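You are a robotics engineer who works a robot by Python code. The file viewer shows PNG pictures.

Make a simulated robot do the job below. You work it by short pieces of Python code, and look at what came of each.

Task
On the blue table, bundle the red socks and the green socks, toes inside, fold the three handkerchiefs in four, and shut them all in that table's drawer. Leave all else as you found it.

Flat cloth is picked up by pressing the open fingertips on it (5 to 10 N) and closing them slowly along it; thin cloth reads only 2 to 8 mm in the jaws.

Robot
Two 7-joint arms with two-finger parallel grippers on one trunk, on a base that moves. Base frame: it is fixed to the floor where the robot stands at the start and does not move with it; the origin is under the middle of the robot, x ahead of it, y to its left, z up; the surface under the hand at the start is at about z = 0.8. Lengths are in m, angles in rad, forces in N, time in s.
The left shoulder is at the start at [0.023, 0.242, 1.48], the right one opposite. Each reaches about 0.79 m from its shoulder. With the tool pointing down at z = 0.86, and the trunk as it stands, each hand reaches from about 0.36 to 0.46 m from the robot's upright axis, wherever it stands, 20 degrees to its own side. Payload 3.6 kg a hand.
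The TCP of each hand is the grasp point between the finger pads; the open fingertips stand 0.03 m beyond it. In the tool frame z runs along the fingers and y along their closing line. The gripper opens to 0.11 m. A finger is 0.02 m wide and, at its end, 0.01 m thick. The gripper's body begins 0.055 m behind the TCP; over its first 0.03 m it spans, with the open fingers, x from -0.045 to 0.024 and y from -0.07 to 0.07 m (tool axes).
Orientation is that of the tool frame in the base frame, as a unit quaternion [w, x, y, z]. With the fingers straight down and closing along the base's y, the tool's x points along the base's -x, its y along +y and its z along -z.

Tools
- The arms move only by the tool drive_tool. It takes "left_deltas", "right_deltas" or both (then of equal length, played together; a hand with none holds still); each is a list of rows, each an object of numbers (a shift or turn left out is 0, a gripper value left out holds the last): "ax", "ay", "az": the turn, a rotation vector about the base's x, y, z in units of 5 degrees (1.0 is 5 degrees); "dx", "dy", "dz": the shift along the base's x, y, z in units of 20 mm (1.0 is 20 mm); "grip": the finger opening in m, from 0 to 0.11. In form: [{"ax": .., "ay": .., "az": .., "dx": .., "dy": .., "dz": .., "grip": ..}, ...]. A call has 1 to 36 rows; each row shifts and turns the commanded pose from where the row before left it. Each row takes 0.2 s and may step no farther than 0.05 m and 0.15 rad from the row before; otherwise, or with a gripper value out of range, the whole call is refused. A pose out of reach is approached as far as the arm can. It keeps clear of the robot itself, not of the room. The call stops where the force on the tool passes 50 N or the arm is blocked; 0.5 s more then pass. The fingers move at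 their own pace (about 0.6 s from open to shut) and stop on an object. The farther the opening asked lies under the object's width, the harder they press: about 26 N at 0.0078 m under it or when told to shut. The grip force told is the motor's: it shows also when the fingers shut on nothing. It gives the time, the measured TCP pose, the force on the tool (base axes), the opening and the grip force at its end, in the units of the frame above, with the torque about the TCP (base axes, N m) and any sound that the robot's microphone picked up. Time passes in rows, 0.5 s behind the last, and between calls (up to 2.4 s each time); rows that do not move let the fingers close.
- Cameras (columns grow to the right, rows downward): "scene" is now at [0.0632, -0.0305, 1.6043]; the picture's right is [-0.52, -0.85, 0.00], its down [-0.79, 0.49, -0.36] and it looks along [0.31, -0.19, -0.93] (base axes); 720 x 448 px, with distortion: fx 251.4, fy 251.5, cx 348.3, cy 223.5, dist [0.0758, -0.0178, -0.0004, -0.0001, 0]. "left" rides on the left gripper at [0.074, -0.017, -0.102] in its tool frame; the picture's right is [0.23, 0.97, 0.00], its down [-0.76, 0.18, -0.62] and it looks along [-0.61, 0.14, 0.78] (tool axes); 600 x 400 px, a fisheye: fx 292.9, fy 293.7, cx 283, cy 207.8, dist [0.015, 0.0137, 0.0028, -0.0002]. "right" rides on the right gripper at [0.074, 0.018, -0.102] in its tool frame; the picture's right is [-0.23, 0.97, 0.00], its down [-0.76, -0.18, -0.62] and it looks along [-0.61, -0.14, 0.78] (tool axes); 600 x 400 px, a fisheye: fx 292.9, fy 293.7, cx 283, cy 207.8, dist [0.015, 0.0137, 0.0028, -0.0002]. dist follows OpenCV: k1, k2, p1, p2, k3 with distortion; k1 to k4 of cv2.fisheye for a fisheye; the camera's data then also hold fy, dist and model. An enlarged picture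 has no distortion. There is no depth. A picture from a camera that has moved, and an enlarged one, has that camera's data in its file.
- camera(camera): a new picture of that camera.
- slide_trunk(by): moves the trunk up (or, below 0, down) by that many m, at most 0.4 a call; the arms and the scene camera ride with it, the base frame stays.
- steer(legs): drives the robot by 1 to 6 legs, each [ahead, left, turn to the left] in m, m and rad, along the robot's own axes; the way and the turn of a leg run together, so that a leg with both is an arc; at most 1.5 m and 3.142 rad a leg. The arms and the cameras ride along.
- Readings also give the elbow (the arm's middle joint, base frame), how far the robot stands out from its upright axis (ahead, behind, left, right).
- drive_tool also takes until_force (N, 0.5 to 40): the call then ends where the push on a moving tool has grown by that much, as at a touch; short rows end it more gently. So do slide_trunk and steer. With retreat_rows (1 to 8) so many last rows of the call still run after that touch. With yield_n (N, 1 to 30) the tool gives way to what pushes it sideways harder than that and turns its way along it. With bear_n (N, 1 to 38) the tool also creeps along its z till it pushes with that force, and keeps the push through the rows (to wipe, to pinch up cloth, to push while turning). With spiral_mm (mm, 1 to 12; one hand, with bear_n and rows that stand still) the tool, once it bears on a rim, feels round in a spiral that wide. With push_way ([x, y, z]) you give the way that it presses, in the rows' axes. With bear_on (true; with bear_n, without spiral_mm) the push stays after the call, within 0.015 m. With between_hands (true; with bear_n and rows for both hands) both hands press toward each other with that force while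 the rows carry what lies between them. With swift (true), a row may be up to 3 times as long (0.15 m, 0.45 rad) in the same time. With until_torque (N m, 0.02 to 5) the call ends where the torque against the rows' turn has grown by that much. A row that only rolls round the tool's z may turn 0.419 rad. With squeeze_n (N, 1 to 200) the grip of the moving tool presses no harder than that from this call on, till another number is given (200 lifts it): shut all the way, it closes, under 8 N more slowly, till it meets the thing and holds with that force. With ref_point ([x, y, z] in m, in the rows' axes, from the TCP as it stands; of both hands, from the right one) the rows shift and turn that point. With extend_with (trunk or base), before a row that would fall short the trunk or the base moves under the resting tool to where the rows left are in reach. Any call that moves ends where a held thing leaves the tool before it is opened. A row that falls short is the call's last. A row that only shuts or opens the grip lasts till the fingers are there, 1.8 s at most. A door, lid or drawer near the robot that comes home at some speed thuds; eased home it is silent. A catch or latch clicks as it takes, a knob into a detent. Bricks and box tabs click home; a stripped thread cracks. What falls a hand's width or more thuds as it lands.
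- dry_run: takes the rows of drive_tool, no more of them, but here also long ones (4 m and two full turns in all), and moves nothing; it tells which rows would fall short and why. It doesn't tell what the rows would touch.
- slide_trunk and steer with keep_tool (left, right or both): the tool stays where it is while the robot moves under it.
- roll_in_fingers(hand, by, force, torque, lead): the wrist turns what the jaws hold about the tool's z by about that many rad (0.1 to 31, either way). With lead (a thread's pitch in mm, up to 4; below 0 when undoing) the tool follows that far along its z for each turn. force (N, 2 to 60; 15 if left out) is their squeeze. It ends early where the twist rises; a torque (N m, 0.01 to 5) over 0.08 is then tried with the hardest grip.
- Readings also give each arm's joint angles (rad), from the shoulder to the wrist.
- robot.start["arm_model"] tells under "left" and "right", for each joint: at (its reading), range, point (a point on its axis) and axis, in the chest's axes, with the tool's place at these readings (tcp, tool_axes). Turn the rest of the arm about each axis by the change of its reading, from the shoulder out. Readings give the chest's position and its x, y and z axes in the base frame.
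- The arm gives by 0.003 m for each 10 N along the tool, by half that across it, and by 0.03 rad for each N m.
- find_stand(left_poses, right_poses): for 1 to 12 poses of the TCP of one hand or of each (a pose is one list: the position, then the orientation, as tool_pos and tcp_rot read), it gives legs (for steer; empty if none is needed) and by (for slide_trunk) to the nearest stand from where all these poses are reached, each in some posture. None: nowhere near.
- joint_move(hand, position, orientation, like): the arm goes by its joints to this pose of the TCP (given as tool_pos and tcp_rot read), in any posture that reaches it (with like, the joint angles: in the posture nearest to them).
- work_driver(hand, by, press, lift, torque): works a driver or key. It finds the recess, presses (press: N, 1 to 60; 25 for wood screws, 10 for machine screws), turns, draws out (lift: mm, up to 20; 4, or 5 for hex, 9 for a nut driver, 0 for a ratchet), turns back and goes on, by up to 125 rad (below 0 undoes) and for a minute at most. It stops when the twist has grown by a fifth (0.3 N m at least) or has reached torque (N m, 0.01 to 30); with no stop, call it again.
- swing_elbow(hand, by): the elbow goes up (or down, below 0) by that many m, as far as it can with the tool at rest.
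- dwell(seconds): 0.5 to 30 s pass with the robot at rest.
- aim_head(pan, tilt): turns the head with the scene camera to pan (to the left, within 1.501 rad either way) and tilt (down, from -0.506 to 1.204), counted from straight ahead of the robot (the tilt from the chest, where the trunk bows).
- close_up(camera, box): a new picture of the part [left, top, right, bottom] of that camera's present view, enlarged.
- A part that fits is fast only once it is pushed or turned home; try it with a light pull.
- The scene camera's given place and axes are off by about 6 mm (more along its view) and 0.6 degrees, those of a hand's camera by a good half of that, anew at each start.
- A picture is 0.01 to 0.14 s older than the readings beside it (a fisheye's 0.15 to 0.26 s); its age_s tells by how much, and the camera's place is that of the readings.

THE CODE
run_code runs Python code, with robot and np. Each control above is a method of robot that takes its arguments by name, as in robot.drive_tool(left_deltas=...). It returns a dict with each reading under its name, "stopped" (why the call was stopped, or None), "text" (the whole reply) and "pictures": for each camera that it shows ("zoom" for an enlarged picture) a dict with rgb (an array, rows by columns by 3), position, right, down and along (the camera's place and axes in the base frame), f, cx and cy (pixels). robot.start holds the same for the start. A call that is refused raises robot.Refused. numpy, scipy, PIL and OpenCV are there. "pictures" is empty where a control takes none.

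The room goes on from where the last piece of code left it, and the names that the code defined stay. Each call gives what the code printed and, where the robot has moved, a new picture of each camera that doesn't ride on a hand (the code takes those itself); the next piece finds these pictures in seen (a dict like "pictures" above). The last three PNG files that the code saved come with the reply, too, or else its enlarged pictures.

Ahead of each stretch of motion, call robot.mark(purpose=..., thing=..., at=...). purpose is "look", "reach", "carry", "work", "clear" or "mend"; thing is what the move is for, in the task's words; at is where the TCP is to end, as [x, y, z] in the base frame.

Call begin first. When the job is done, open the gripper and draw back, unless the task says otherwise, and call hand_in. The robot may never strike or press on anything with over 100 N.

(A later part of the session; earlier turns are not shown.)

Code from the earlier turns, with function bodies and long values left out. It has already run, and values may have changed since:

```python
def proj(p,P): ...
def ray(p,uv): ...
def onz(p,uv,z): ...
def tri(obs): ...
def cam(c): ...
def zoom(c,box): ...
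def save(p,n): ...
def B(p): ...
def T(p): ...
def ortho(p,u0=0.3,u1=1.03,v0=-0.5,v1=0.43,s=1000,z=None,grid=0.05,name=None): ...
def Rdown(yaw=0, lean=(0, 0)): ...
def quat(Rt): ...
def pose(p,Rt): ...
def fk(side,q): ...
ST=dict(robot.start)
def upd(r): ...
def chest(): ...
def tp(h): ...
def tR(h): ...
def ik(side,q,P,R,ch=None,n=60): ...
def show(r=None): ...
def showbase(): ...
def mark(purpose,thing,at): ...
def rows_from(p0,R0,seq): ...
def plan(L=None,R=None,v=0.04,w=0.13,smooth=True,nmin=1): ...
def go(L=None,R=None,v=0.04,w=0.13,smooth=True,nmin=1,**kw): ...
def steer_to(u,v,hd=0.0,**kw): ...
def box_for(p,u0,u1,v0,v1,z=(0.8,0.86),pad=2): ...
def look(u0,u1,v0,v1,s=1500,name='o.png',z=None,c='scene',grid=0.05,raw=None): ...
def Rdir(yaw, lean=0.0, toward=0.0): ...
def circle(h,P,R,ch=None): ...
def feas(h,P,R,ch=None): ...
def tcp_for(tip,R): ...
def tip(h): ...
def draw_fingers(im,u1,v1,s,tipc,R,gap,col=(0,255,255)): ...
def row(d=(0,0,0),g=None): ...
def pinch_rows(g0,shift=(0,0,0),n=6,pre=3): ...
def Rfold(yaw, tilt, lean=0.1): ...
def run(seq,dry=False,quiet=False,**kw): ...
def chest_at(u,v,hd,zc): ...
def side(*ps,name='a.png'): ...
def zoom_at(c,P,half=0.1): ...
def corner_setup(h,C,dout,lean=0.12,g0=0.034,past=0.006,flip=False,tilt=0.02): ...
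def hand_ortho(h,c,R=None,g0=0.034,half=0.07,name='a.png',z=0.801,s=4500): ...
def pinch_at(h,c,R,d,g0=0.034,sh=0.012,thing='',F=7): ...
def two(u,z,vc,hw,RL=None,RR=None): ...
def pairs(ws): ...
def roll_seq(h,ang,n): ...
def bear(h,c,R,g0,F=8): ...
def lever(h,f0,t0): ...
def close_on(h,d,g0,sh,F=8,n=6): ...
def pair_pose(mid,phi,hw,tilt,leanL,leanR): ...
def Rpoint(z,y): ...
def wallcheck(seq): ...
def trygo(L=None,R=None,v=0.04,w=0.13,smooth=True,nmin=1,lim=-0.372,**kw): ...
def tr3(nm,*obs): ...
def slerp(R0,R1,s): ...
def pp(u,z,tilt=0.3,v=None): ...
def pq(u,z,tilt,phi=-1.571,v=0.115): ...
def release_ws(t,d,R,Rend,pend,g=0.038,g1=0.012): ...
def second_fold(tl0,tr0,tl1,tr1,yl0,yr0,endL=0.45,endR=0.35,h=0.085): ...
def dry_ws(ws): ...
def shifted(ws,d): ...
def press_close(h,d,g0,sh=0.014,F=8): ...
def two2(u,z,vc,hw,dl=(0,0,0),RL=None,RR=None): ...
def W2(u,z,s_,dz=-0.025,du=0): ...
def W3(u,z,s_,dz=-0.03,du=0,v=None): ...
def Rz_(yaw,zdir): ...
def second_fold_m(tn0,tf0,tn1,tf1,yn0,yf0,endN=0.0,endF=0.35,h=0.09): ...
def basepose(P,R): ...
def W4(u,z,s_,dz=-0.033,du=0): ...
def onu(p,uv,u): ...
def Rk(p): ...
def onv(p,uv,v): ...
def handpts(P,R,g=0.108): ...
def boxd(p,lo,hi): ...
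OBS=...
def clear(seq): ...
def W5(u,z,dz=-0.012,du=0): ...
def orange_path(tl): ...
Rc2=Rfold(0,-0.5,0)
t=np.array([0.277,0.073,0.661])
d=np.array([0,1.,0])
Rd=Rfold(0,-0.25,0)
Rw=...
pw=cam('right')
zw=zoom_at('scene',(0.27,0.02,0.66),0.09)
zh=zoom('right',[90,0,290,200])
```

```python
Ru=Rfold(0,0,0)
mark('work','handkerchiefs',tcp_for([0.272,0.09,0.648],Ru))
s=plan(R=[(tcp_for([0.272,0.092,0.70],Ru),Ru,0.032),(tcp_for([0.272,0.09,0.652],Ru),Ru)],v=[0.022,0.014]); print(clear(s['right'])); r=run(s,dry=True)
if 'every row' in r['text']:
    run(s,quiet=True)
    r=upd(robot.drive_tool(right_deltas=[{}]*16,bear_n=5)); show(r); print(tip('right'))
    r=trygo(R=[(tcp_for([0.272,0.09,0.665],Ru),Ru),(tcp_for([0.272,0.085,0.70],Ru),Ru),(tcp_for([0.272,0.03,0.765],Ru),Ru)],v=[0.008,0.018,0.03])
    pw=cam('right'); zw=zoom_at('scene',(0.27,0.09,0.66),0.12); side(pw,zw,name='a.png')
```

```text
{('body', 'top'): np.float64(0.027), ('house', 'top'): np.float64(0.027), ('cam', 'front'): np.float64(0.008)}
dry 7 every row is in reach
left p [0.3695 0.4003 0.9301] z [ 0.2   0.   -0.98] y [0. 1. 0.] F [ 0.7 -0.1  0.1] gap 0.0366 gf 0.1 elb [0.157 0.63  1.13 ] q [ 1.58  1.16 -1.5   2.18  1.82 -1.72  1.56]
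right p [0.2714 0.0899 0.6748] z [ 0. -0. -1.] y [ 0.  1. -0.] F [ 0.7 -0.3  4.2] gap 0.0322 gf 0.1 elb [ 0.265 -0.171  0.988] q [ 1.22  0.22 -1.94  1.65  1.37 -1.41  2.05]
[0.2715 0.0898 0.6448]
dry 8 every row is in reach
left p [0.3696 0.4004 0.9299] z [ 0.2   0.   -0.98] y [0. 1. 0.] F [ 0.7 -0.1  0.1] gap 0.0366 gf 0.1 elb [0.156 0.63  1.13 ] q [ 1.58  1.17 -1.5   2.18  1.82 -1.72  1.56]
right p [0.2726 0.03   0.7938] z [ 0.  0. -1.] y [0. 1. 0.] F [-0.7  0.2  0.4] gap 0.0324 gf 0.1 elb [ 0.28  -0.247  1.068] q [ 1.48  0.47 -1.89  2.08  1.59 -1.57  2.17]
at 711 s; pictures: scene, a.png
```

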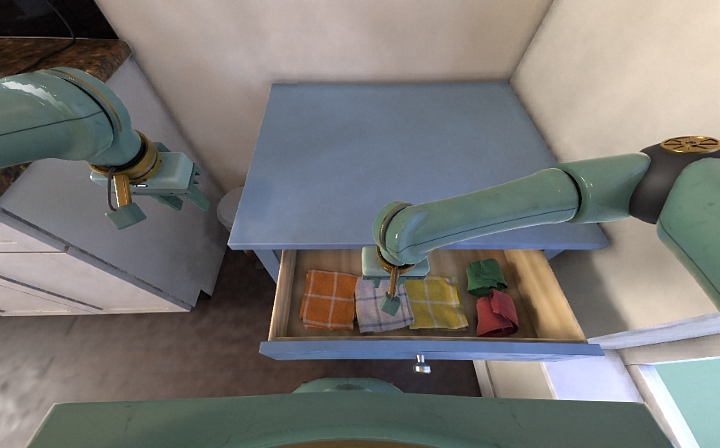

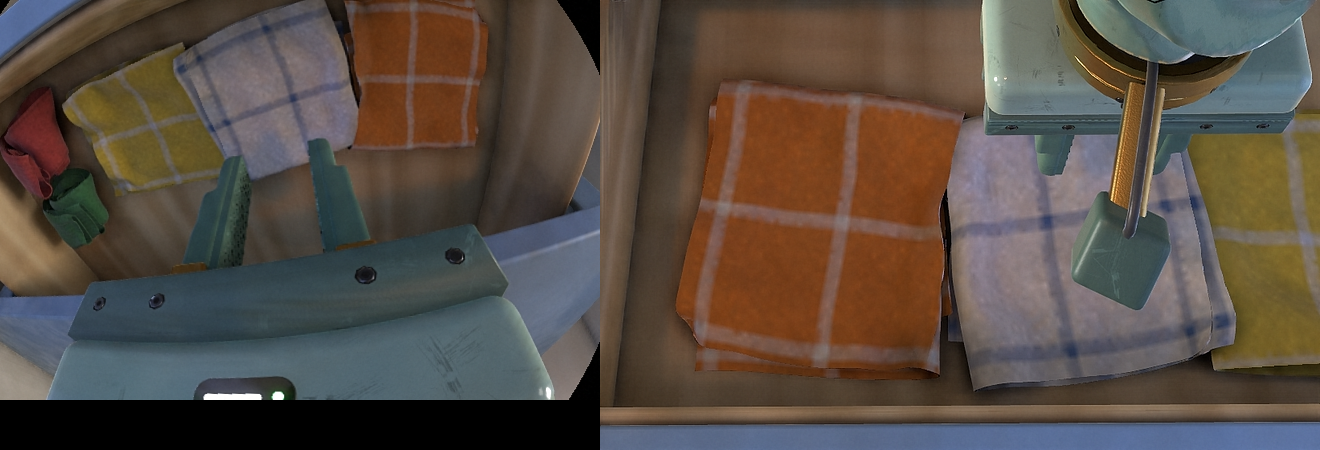

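```python
print(OBS)
show()
```

```text
{'top': ((0.347, -0.45, 0.772), (1, 0.375, 0.8)), 'front': ((0.141, -0.345, 0.63), (0.171, 0.278, 0.767)), 'rw': ((0.15, -0.34, 0.63), (0.7, -0.32, 0.757)), 'lw': ((0.15, 0.252, 0.63), (0.7, 0.268, 0.757)), 'floor': ((0.15, -0.33, 0.6), (0.7, 0.26, 0.643))}
left p [0.3696 0.4004 0.9299] z [ 0.2   0.   -0.98] y [0. 1. 0.] F [ 0.7 -0.1  0.1] gap 0.0366 gf 0.1 elb [0.156 0.63  1.13 ] q [ 1.58  1.17 -1.5   2.18  1.82 -1.72  1.56]
right p [0.2726 0.03   0.7938] z [ 0.  0. -1.] y [0. 1. 0.] F [-0.7  0.2  0.4] gap 0.0324 gf 0.1 elb [ 0.28  -0.247  1.068] q [ 1.48  0.47 -1.89  2.08  1.59 -1.57  2.17]
at 711 s; pictures: none, as the robot has not moved
```

```python
p=cam('scene')
z=zoom_at('scene',np.array([0.25,-0.03,0.68]),0.25)
showbase()
print({k:v for k,v in ST.items() if 'chest' in k or 'stands' in k or 'out' in k})
for pit in (0.62,0.75,0.9):
    R=Rk(pit); P=np.array([0.122,-0.0395,0.700])-0.02*R[:,2]
    print(pit,R[:,2].round(2),feas('right',P-0.04*R[:,2],R)); print('   ',feas('right',P,R)); print('   ',feas('right',P+[0.24,0,0],R))
```

```text
base [-0.0797  0.1144] hd -0.007 out [0.48, 0.32, 0.58, 0.42] chest [-0.0139  0.1145  1.1571] bow [ 0.9844 -0.0064 -0.176 ] [-0.27, 0.493] [0.002, 0.998]
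{'stands out': [0.48, 0.32, 0.58, 0.42], 'chest position': [0.0354, 0.1098, 1.1571], 'chest axes': [[0.8911, -0.4184, -0.176], [0.425, 0.9052, -0.0001], [0.1593, -0.0747, 0.9844]], "left joints allow a turn about the tool's z of": [4.538, -1.396], "right joints allow a turn about the tool's z of": [0.698, -5.061], 'left hand out of reach, approached as far as the arm can': 'row 1 (row 1: joint 4 at its end (1 is at the shoulder); short by 0.003 m and 0.0 rad)'}
0.62 [ 0.81  0.   -0.58] r d=0.332 worst=-0.320 err=0.000 elb=[ 0.07 -0.28  0.89] q=[ 0.48  0.59 -2.24  2.17  0.1  -2.58  3.  ]
    r d=0.347 worst=-0.316 err=0.000 elb=[ 0.1  -0.28  0.9 ] q=[ 0.6   0.57 -2.26  2.11  0.14 -2.46  3.  ]
    r d=0.391 worst=-0.302 err=0.000 elb=[ 0.22 -0.28  0.99] q=[ 1.15  0.57 -2.15  1.93  0.24 -1.71  2.63]
0.75 [ 0.73  0.   -0.68] r d=0.304 worst=-0.325 err=0.000 elb=[ 0.09 -0.29  0.9 ] q=[ 0.57  0.6  -2.26  2.28  0.27 -2.58  3.  ]
    r d=0.325 worst=-0.321 err=0.000 elb=[ 0.12 -0.28  0.91] q=[ 0.69  0.57 -2.29  2.2   0.29 -2.43  3.  ]
    r d=0.382 worst=-0.305 err=0.000 elb=[ 0.23 -0.28  1.  ] q=[ 1.19  0.6  -2.1   1.96  0.36 -1.61  2.51]
0.9 [ 0.62  0.   -0.78] r d=0.275 worst=-0.328 err=0.000 elb=[ 0.12 -0.29  0.91] q=[ 0.68  0.6  -2.26  2.39  0.46 -2.54  3.  ]
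    r d=0.303 worst=-0.325 err=0.000 elb=[ 0.15 -0.28  0.92] q=[ 0.81  0.56 -2.32  2.29  0.46 -2.36  3.  ]
    r d=0.378 worst=-0.307 err=0.000 elb=[ 0.23 -0.29  1.01] q=[ 1.23  0.62 -2.04  1.98  0.52 -1.5   2.36]
at 711 s; pictures: 1391_zoom.png
```

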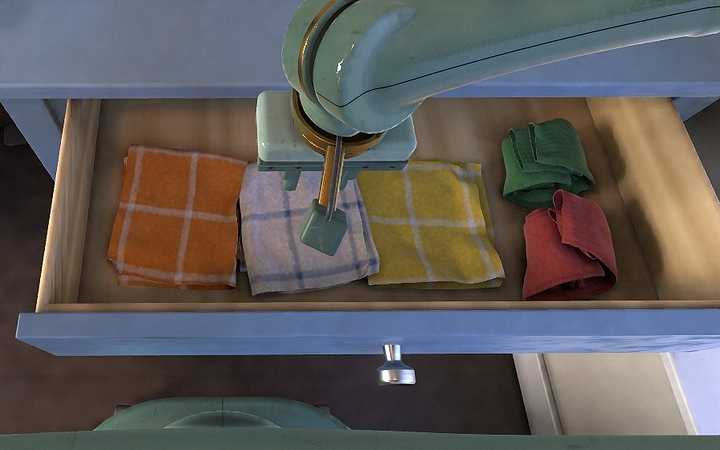

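```python
Kn=np.array([0.122,-0.0385,0.700])
for pit in (0.62,0.75):
    R=Rk(pit); G=Kn-0.02*R[:,2]
    wps=[((0.19,0.0,0.83),Rk(1.1),0.06),((0.10,-0.03,0.81),Rk(pit+0.1),None),(G-0.04*R[:,2],R,None),(G,R,None),(G+[0.24,0,0],R,None)]
    s=plan(R=wps)
    print(pit,clear(s['right'][:-6]),wallcheck(s))
    r=run(s,dry=True); print(r['text'])
z=zoom_at('scene',np.array([0.25,-0.235,0.68]),0.1)
```

```text
0.62 {} -0.32214827184663264
dry 17 right hand would fall short: row 4, 5, 6, 7, 8, 9 (row 4: joint 4 at its end (1 is at the shoulder); short by 0.025 m and 0.122 rad; another posture of the arm reaches the last pose; with extend_with the robot looks for a place from which the rows are in reach
right hand would fall short: row 4, 5, 6, 7, 8, 9 (row 4: joint 4 at its end (1 is at the shoulder); short by 0.025 m and 0.122 rad; another posture of the arm reaches the last pose; with extend_with the robot looks for a place from which the rows are in reach)
0.75 {} -0.323736904497072
dry 16 right hand would fall short: row 4, 5, 6, 7, 8, 9 (row 4: joint 4 at its end (1 is at the shoulder); short by 0.025 m and 0.122 rad; another posture of the arm reaches the last pose; with extend_with the robot looks for a place from which the rows are in reach
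right hand would fall short: row 4, 5, 6, 7, 8, 9 (row 4: joint 4 at its end (1 is at the shoulder); short by 0.025 m and 0.122 rad; another posture of the arm reaches the last pose; with extend_with the robot looks for a place from which the rows are in reach)
at 711 s; pictures: scene, 1395_zoom.png
```

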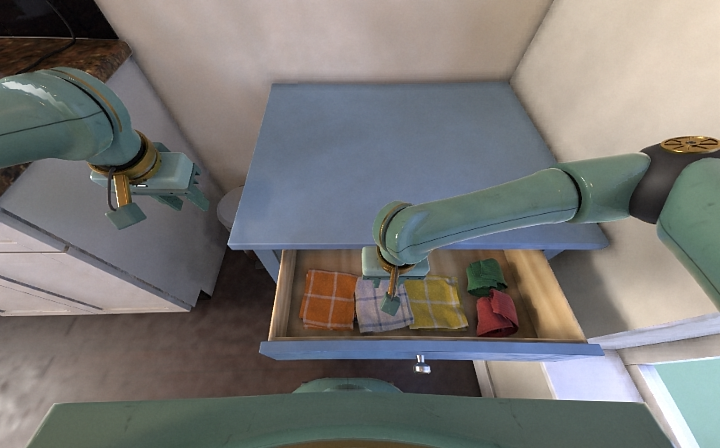

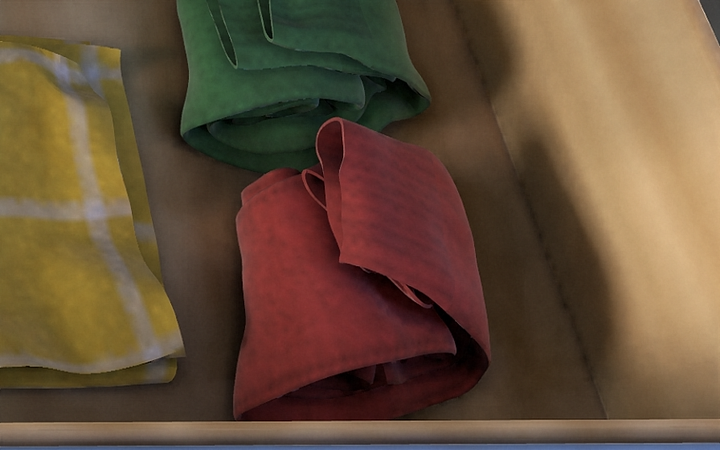

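```python
pit=0.62;R=Rk(pit); G=Kn-0.02*R[:,2]
for wps in ([((0.235,0.01,0.815),Rk(0.95),0.06),((0.17,-0.02,0.81),Rk(0.55),None),((0.085,-0.0385,0.79),Rk(0.5),None),(G-0.04*R[:,2],R,None),(G,R,None),(G+[0.24,0,0],R,None)],
            [((0.24,0.01,0.815),Rk(0.85),0.06),((0.17,-0.02,0.81),Rk(0.45),None),((0.085,-0.0385,0.785),Rk(0.42),None),(G-0.04*R[:,2],R,None),(G,R,None),(G+[0.24,0,0],R,None)]):
    s=plan(R=wps)
    print(clear(s['right'][:-6]),wallcheck(s),[round(circle('right',P,Rr)[0],3) for P,Rr,g in s['right']])
    r=run(s,dry=True); print(r['text'])
```

```text
{} -0.3229782297293801 [np.float64(0.328), np.float64(0.305), np.float64(0.285), np.float64(0.27), np.float64(0.259), np.float64(0.253), np.float64(0.252), np.float64(0.257), np.float64(0.268), np.float64(0.275), np.float64(0.285), np.float64(0.303), np.float64(0.316), np.float64(0.329), np.float64(0.342), np.float64(0.344), np.float64(0.345), np.float64(0.35), np.float64(0.36), np.float64(0.374), np.float64(0.391)]
dry 21 right hand would fall short: row 5, 6, 7, 8, 9, 10, 11, 12 (row 5: the arm would meet the robot's body; short by 0.009 m and 0.105 rad; another posture of the arm reaches the last pose; with extend_with the robot looks for a place from which the rows are in re
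right hand would fall short: row 5, 6, 7, 8, 9, 10, 11, 12 (row 5: the arm would meet the robot's body; short by 0.009 m and 0.105 rad; another posture of the arm reaches the last pose; with extend_with the robot looks for a place from which the rows are in reach)
{} -0.32036226405594126 [np.float64(0.331), np.float64(0.31), np.float64(0.292), np.float64(0.278), np.float64(0.269), np.float64(0.263), np.float64(0.26), np.float64(0.262), np.float64(0.27), np.float64(0.284), np.float64(0.292), np.float64(0.304), np.float64(0.321), np.float64(0.325), np.float64(0.33), np.float64(0.342), np.float64(0.344), np.float64(0.345), np.float64(0.35), np.float64(0.36), np.float64(0.374), np.float64(0.391)]
dry 22 right hand would fall short: row 6, 7, 8, 9, 10, 11, 12, 13 (row 6: the arm would meet the robot's body; short by 0.01 m and 0.122 rad; another posture of the arm reaches the last pose; with extend_with the robot looks for a place from which the rows are in re
right hand would fall short: row 6, 7, 8, 9, 10, 11, 12, 13 (row 6: the arm would meet the robot's body; short by 0.01 m and 0.122 rad; another posture of the arm reaches the last pose; with extend_with the robot looks for a place from which the rows are in reach)
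at 711 s; pictures: scene
```

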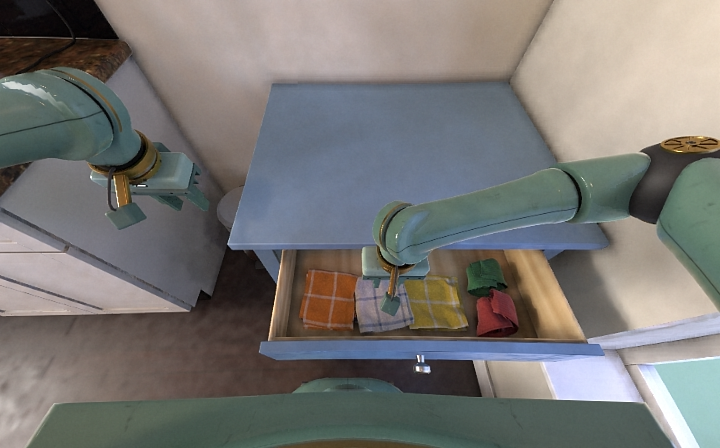

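```python
s=plan(R=[((0.255,-0.03,0.82),Rk(0.9),0.06)])
print(clear(s['right']),wallcheck(s))
r=run(s,dry=True)
ch=chest_at(-0.21,0.114,0,1.157)
for P,Rr in (((0.125,-0.03,0.82),Rk(0.9)),((0.085,-0.0385,0.79),Rk(0.72)),(G-0.04*R[:,2],R),(G,R),(G+[0.24,0,0],R)): print(feas('right',np.array(P),Rr,ch))
if 'short' not in r['text']:
    mark('reach','drawer knob',G)
    run(s)
    steer_to(-0.21,0.114,0)
```

```text
{} -0.3188104682599637
dry 6 every row is in reach
r d=0.253 worst=-0.319 err=0.000 elb=[ 0.11 -0.29  1.05] q=[ 1.39  0.61 -2.16  2.47  0.88 -2.07  2.77]
r d=0.266 worst=-0.328 err=0.000 elb=[ 0.08 -0.28  0.99] q=[ 1.15  0.58 -2.29  2.42  0.63 -2.38  3.  ]
r d=0.326 worst=-0.320 err=0.000 elb=[ 0.06 -0.27  0.95] q=[ 0.98  0.54 -2.32  2.2   0.38 -2.32  3.  ]
r d=0.354 worst=-0.313 err=0.000 elb=[ 0.06 -0.27  0.96] q=[ 1.01  0.54 -2.29  2.08  0.3  -2.11  2.9 ]
r d=0.474 worst=-0.263 err=0.000 elb=[ 0.11 -0.25  1.  ] q=[ 1.2   0.49 -1.97  1.53  0.22 -1.22  2.31]
left p [0.3695 0.4003 0.9303] z [ 0.2   0.   -0.98] y [0. 1. 0.] F [ 0.8 -0.2 -0.2] gap 0.0366 gf 0.1 elb [0.156 0.63  1.131] q [ 1.58  1.16 -1.5   2.18  1.82 -1.72  1.56]
right p [ 0.2546 -0.0309  0.8197] z [ 0.62 -0.   -0.79] y [ 0.  1. -0.] F [ 0.2 -0.   0.8] gap 0.0605 gf 0.1 elb [ 0.231 -0.299  1.024] q [ 1.28  0.66 -2.05  2.49  0.86 -2.14  2.7 ]
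left p [0.2399 0.4017 0.9301] z [ 0.2   0.   -0.98] y [-0.  1.  0.] F [ 0.9 -0.3 -0.1] gap 0.0366 gf 0.0 elb [0.025 0.631 1.131] q [ 1.58  1.16 -1.51  2.18  1.82 -1.72  1.56]
right p [ 0.1266 -0.0299  0.8192] z [ 0.62  0.   -0.79] y [-0.  1. -0.] F [-0.1 -0.3  0.3] gap 0.0605 gf 0.1 elb [ 0.103 -0.298  1.024] q [ 1.28  0.66 -2.05  2.49  0.86 -2.14  2.7 ]
base [-0.2069  0.1133] hd -0.012 out [0.48, 0.33, 0.58, 0.48] chest [-0.1427  0.1142  1.1575] bow [ 0.9844 -0.003  -0.1758] [-0.271, 0.492] [0.002, 0.998]
at 715 s; pictures: scene
```

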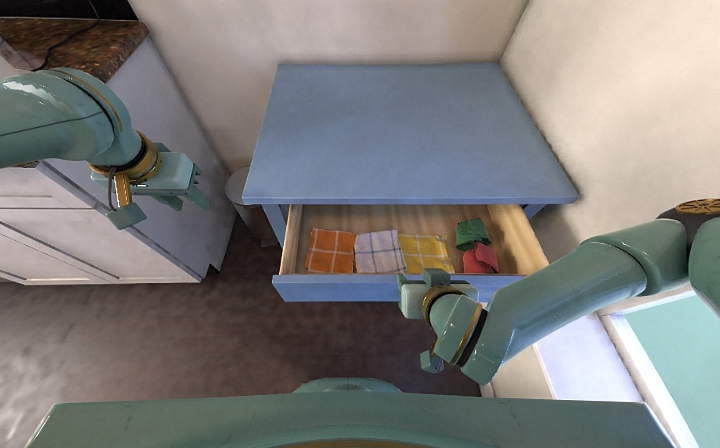

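```python
show()
pit=0.62;R=Rk(pit); G=Kn-0.02*R[:,2]
wps=[((0.085,-0.0385,0.775),Rk(0.68),None),(G-0.04*R[:,2],R,None),(G,R,None),(G+[0.24,0,0],R,None)]
s=plan(R=wps)
print(clear(s['right'][:-6]),wallcheck(s))
r=run(s,dry=True)
p=cam('right')
import cv2
im=p['rgb'].copy()
for P in (Kn,Kn+[0,0.017,0],Kn-[0,0.017,0]):
    q=proj(p,B(P)); print(q); cv2.circle(im,(int(q[0]),int(q[1])),2,(255,0,0),-1)
save(im,'k1.png')
```

```text
left p [0.2399 0.4017 0.9301] z [ 0.2   0.   -0.98] y [-0.  1.  0.] F [ 0.9 -0.3 -0.1] gap 0.0366 gf 0.0 elb [0.025 0.631 1.131] q [ 1.58  1.16 -1.51  2.18  1.82 -1.72  1.56]
right p [ 0.1266 -0.0299  0.8192] z [ 0.62  0.   -0.79] y [-0.  1. -0.] F [-0.1 -0.3  0.3] gap 0.0605 gf 0.1 elb [ 0.103 -0.298  1.024] q [ 1.28  0.66 -2.05  2.49  0.86 -2.14  2.7 ]
{} -0.3258519667239495
dry 11 every row is in reach
[241.2038  14.631 ]
[268.1828   7.7132]
[215.1088  22.313 ]
at 715 s; pictures: scene, k1.png
```

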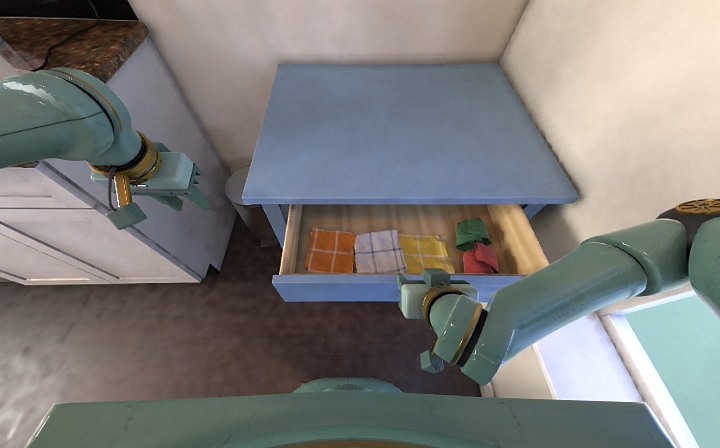

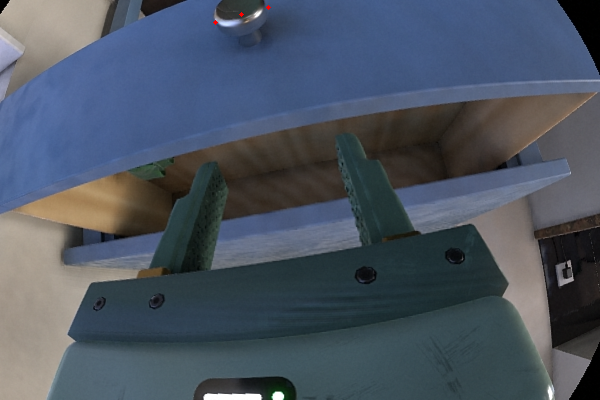

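```python
mark('reach','drawer knob',G)
wps=[((0.088,-0.0385,0.778),Rk(0.68),None),(G-0.035*R[:,2],R,None),(G,R,None)]
s=plan(R=wps,v=[0.035,0.03,0.015])
print(clear(s['right']))
r=run(s)
if not r.get('stopped'):
    r=upd(robot.drive_tool(right_deltas=[{'grip':0.0}])); show(r)
p=cam('right'); save(p,'k2.png')
```

```text
{}
left p [0.2392 0.4019 0.9304] z [ 0.2   0.   -0.98] y [-0.  1.  0.] F [ 0.5  0.  -0.5] gap 0.0366 gf 0.0 elb [0.025 0.631 1.131] q [ 1.57  1.16 -1.51  2.18  1.82 -1.72  1.56]
right p [ 0.1054 -0.0381  0.7121] z [ 0.81  0.   -0.58] y [0.   1.   0.01] F [-0.4 -0.2  0.8] gap 0.0605 gf 0.0 elb [ 0.016 -0.299  0.933] q [ 0.79  0.66 -2.03  2.09  0.06 -1.97  2.62]
left p [0.2394 0.4021 0.9301] z [ 0.2   0.   -0.98] y [-0.  1.  0.] F [ 0.4 -0.  -0.3] gap 0.0366 gf 0.0 elb [0.025 0.631 1.131] q [ 1.57  1.16 -1.51  2.18  1.82 -1.72  1.56]
right p [ 0.1055 -0.0365  0.7115] z [ 0.81  0.01 -0.58] y [-0.    1.    0.01] F [0.3 4.6 0.8] gap 0.0315 gf 26.1 elb [ 0.016 -0.298  0.932] q [ 0.79  0.66 -2.03  2.09  0.06 -1.97  2.62]
at 717 s; pictures: scene, k2.png
```

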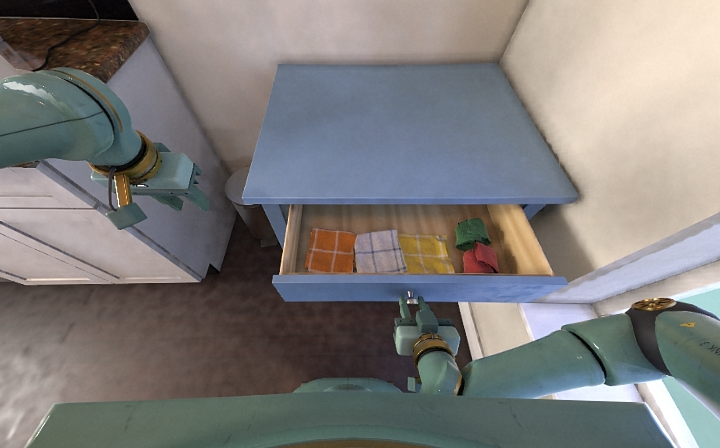

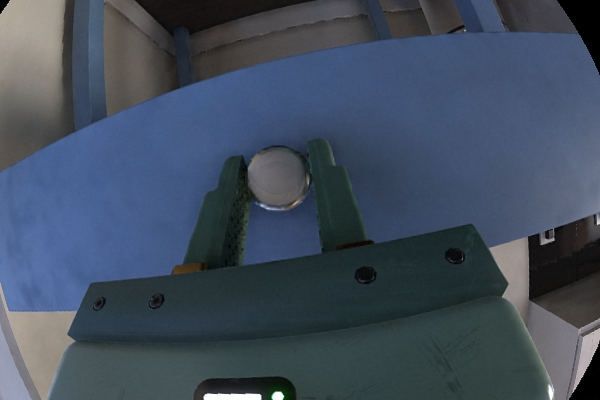

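```python
mark('work','drawer',[0.346,-0.037,0.711])
st=[0.005,0.01,0.015]+[0.02]*8+[0.015,0.01,0.006,0.004]
print(sum(st))
r=upd(robot.drive_tool(right_deltas=[row((d,0,0)) for d in st],yield_n=10)); show(r); print(r['text'][:700])
p=cam('right'); save(p,'k3.png')
```

```text
0.225
left p [0.2383 0.4019 0.9308] z [ 0.2   0.   -0.98] y [-0.  1.  0.] F [ 0.6 -0.3 -0.1] gap 0.0366 gf 0.1 elb [0.025 0.631 1.131] q [ 1.57  1.16 -1.51  2.18  1.82 -1.72  1.56]
right p [ 0.324  -0.0378  0.7122] z [ 0.81  0.   -0.59] y [-0.  1.  0.] F [-13.6  -0.6   4.5] gap 0.0315 gf 26.0 elb [ 0.096 -0.268  0.983] q [ 1.12  0.55 -1.87  1.64  0.19 -1.3   2.27]
time: 720.7
left_tool_pos: [0.3848, 0.265, 0.9308]
left_tcp_rot: [0.098, 0.213, 0.972, -0.02]
left_force: [0.4, -0.5, -0.1]
left_ft_torque: [0.05, 0.07, -0.01]
left_finger_gap: 0.0366
left_gripper_force: 0.1
left_joint angles: [1.574, 1.164, -1.506, 2.178, 1.817, -1.721, 1.562]
left_elbow: [0.287, 0.5622, 1.1309]
right_tool_pos: [0.2783, -0.1701, 0.7122]
right_tcp_rot: [0.443, 0.191, 0.871, -0.095]
right_force: [-12.6, 5.2, 4.5]
right_ft_torque: [0.03, 0.12, 0.0]
right_finger_gap: 0.0315
right_gripper_force: 26.0
right_joint angles: [1.121, 0.553, -1.871, 1.639, 0.19, -1.299, 2.269]
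right_elbow: [-0.0251, -0.2841, 0.9829]
right joints allow a turn about the tool's z of: [2.443, -5.76]
trunk
at 721 s; pictures: scene, k3.png
```

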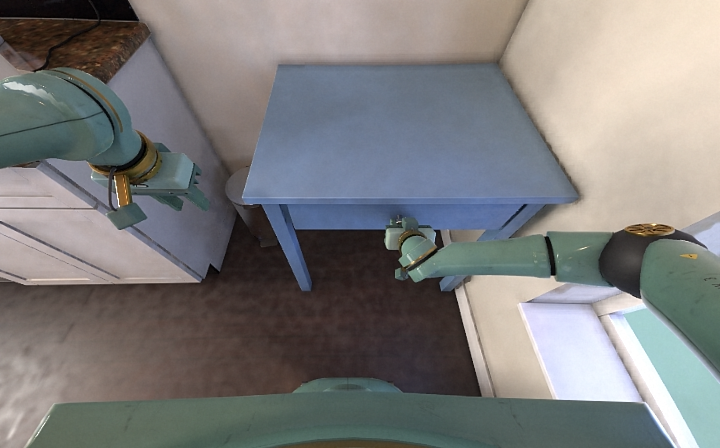

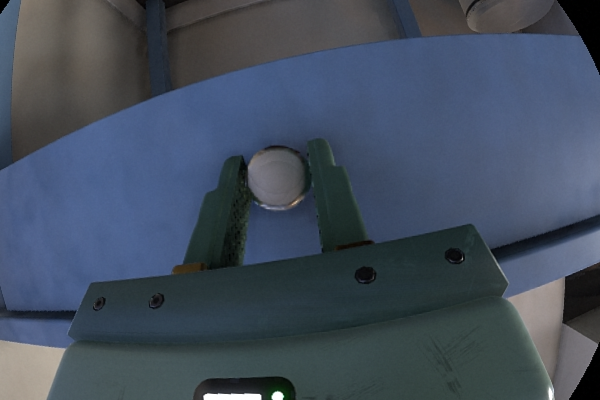

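```python
r=upd(robot.drive_tool(right_deltas=[row((0.003,0,0)) for _ in range(10)],until_force=9)); show(r)
print(r['stopped'],[l for l in r['text'].split('\n') if 'sound' in l or 'thud' in l or 'click' in l])
p=cam('right'); save(p,'k4.png')
z=zoom_at('scene',np.array([0.38,-0.04,0.70]),0.3); save(z,'k5.png')
```

```text
STOPPED: stopped in row 10 (right hand): the force on the tool changed by as much as was asked; the commanded pose now lies on the row's line, as far along as the tool got
left p [0.2392 0.4019 0.9305] z [ 0.2   0.   -0.98] y [-0.  1.  0.] F [ 0.9 -0.3  0.2] gap 0.0366 gf 0.1 elb [0.025 0.631 1.131] q [ 1.57  1.16 -1.51  2.18  1.82 -1.72  1.56]
right p [ 0.3455 -0.0382  0.7121] z [ 0.81  0.01 -0.59] y [-0.01  1.    0.01] F [-5.3  0.1  2.6] gap 0.0315 gf 26.3 elb [ 0.101 -0.263  0.985] q [ 1.13  0.53 -1.85  1.57  0.19 -1.23  2.23]
heard click
stopped in row 10 (right hand): the force on the tool changed by as much as was asked; the commanded pose now lies on the row's line, as far along as the tool got ['heard: click']
at 723 s; pictures: scene, k4.png, k5.png
```

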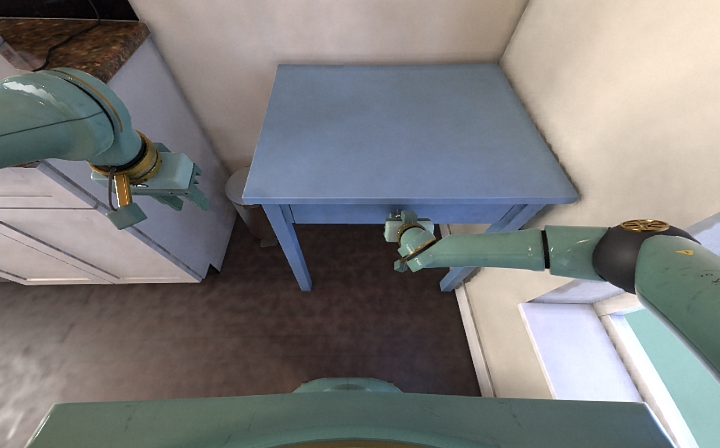

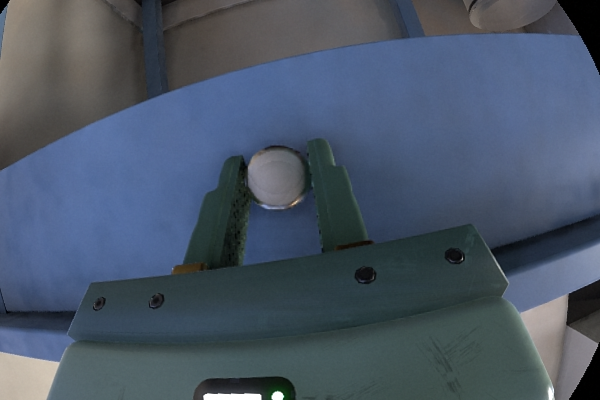

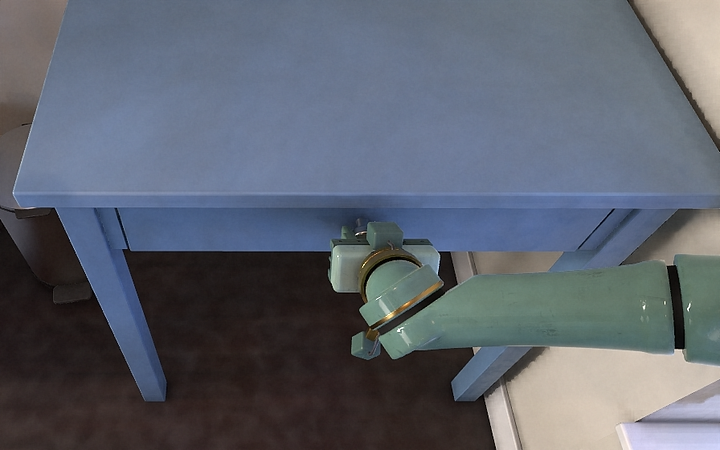

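```python
E=np.array([0.19,-0.045,0.77])
mark('clear','drawer knob',E)
P0=tp('right'); R0=tR('right')
s=plan(R=[(P0,R0,0.07),(P0,R0,None),(P0+[-0.04,0,0.008],R0,None),(E,R0,None)],v=[0.04,0.04,0.02,0.04],smooth=False)
r=run(s,dry=True)
if 'short' not in r['text']:
    r=run(s)
p=cam('right'); save(p,'k6.png')
z=zoom_at('scene',np.array([0.38,-0.04,0.70]),0.3); save(z,'k7.png')
```

```text
dry 9 every row is in reach
left p [0.2396 0.4017 0.9302] z [ 0.2   0.   -0.98] y [-0.  1.  0.] F [ 0.6 -0.3 -0.2] gap 0.0366 gf 0.1 elb [0.025 0.631 1.131] q [ 1.57  1.16 -1.51  2.18  1.82 -1.72  1.56]
right p [ 0.1912 -0.0457  0.7706] z [ 0.81  0.   -0.58] y [0. 1. 0.] F [-0.1 -0.   0.5] gap 0.0697 gf 0.1 elb [ 0.035 -0.322  0.968] q [ 0.92  0.76 -1.81  2.19  0.19 -1.79  2.35]
at 726 s; pictures: scene, k6.png, k7.png
```

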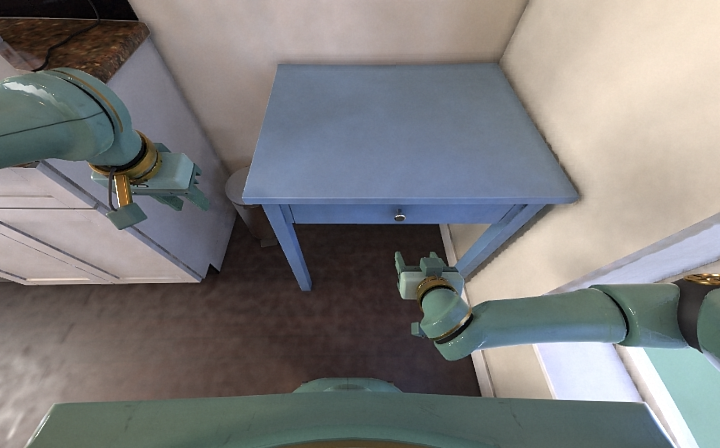

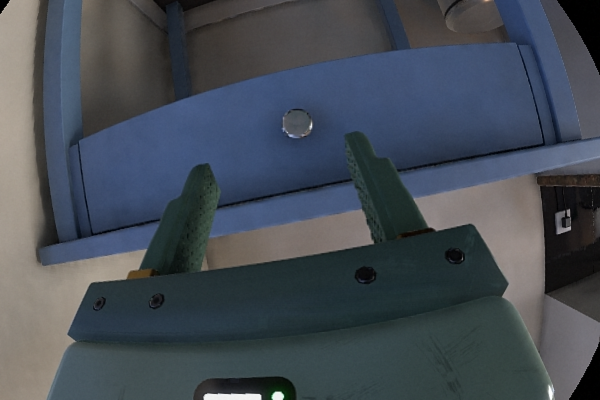

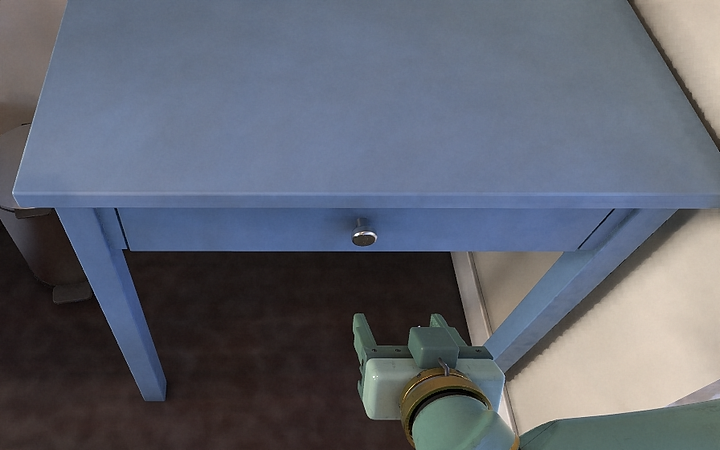

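Request:
hand_in()

```text
Handed in.
```

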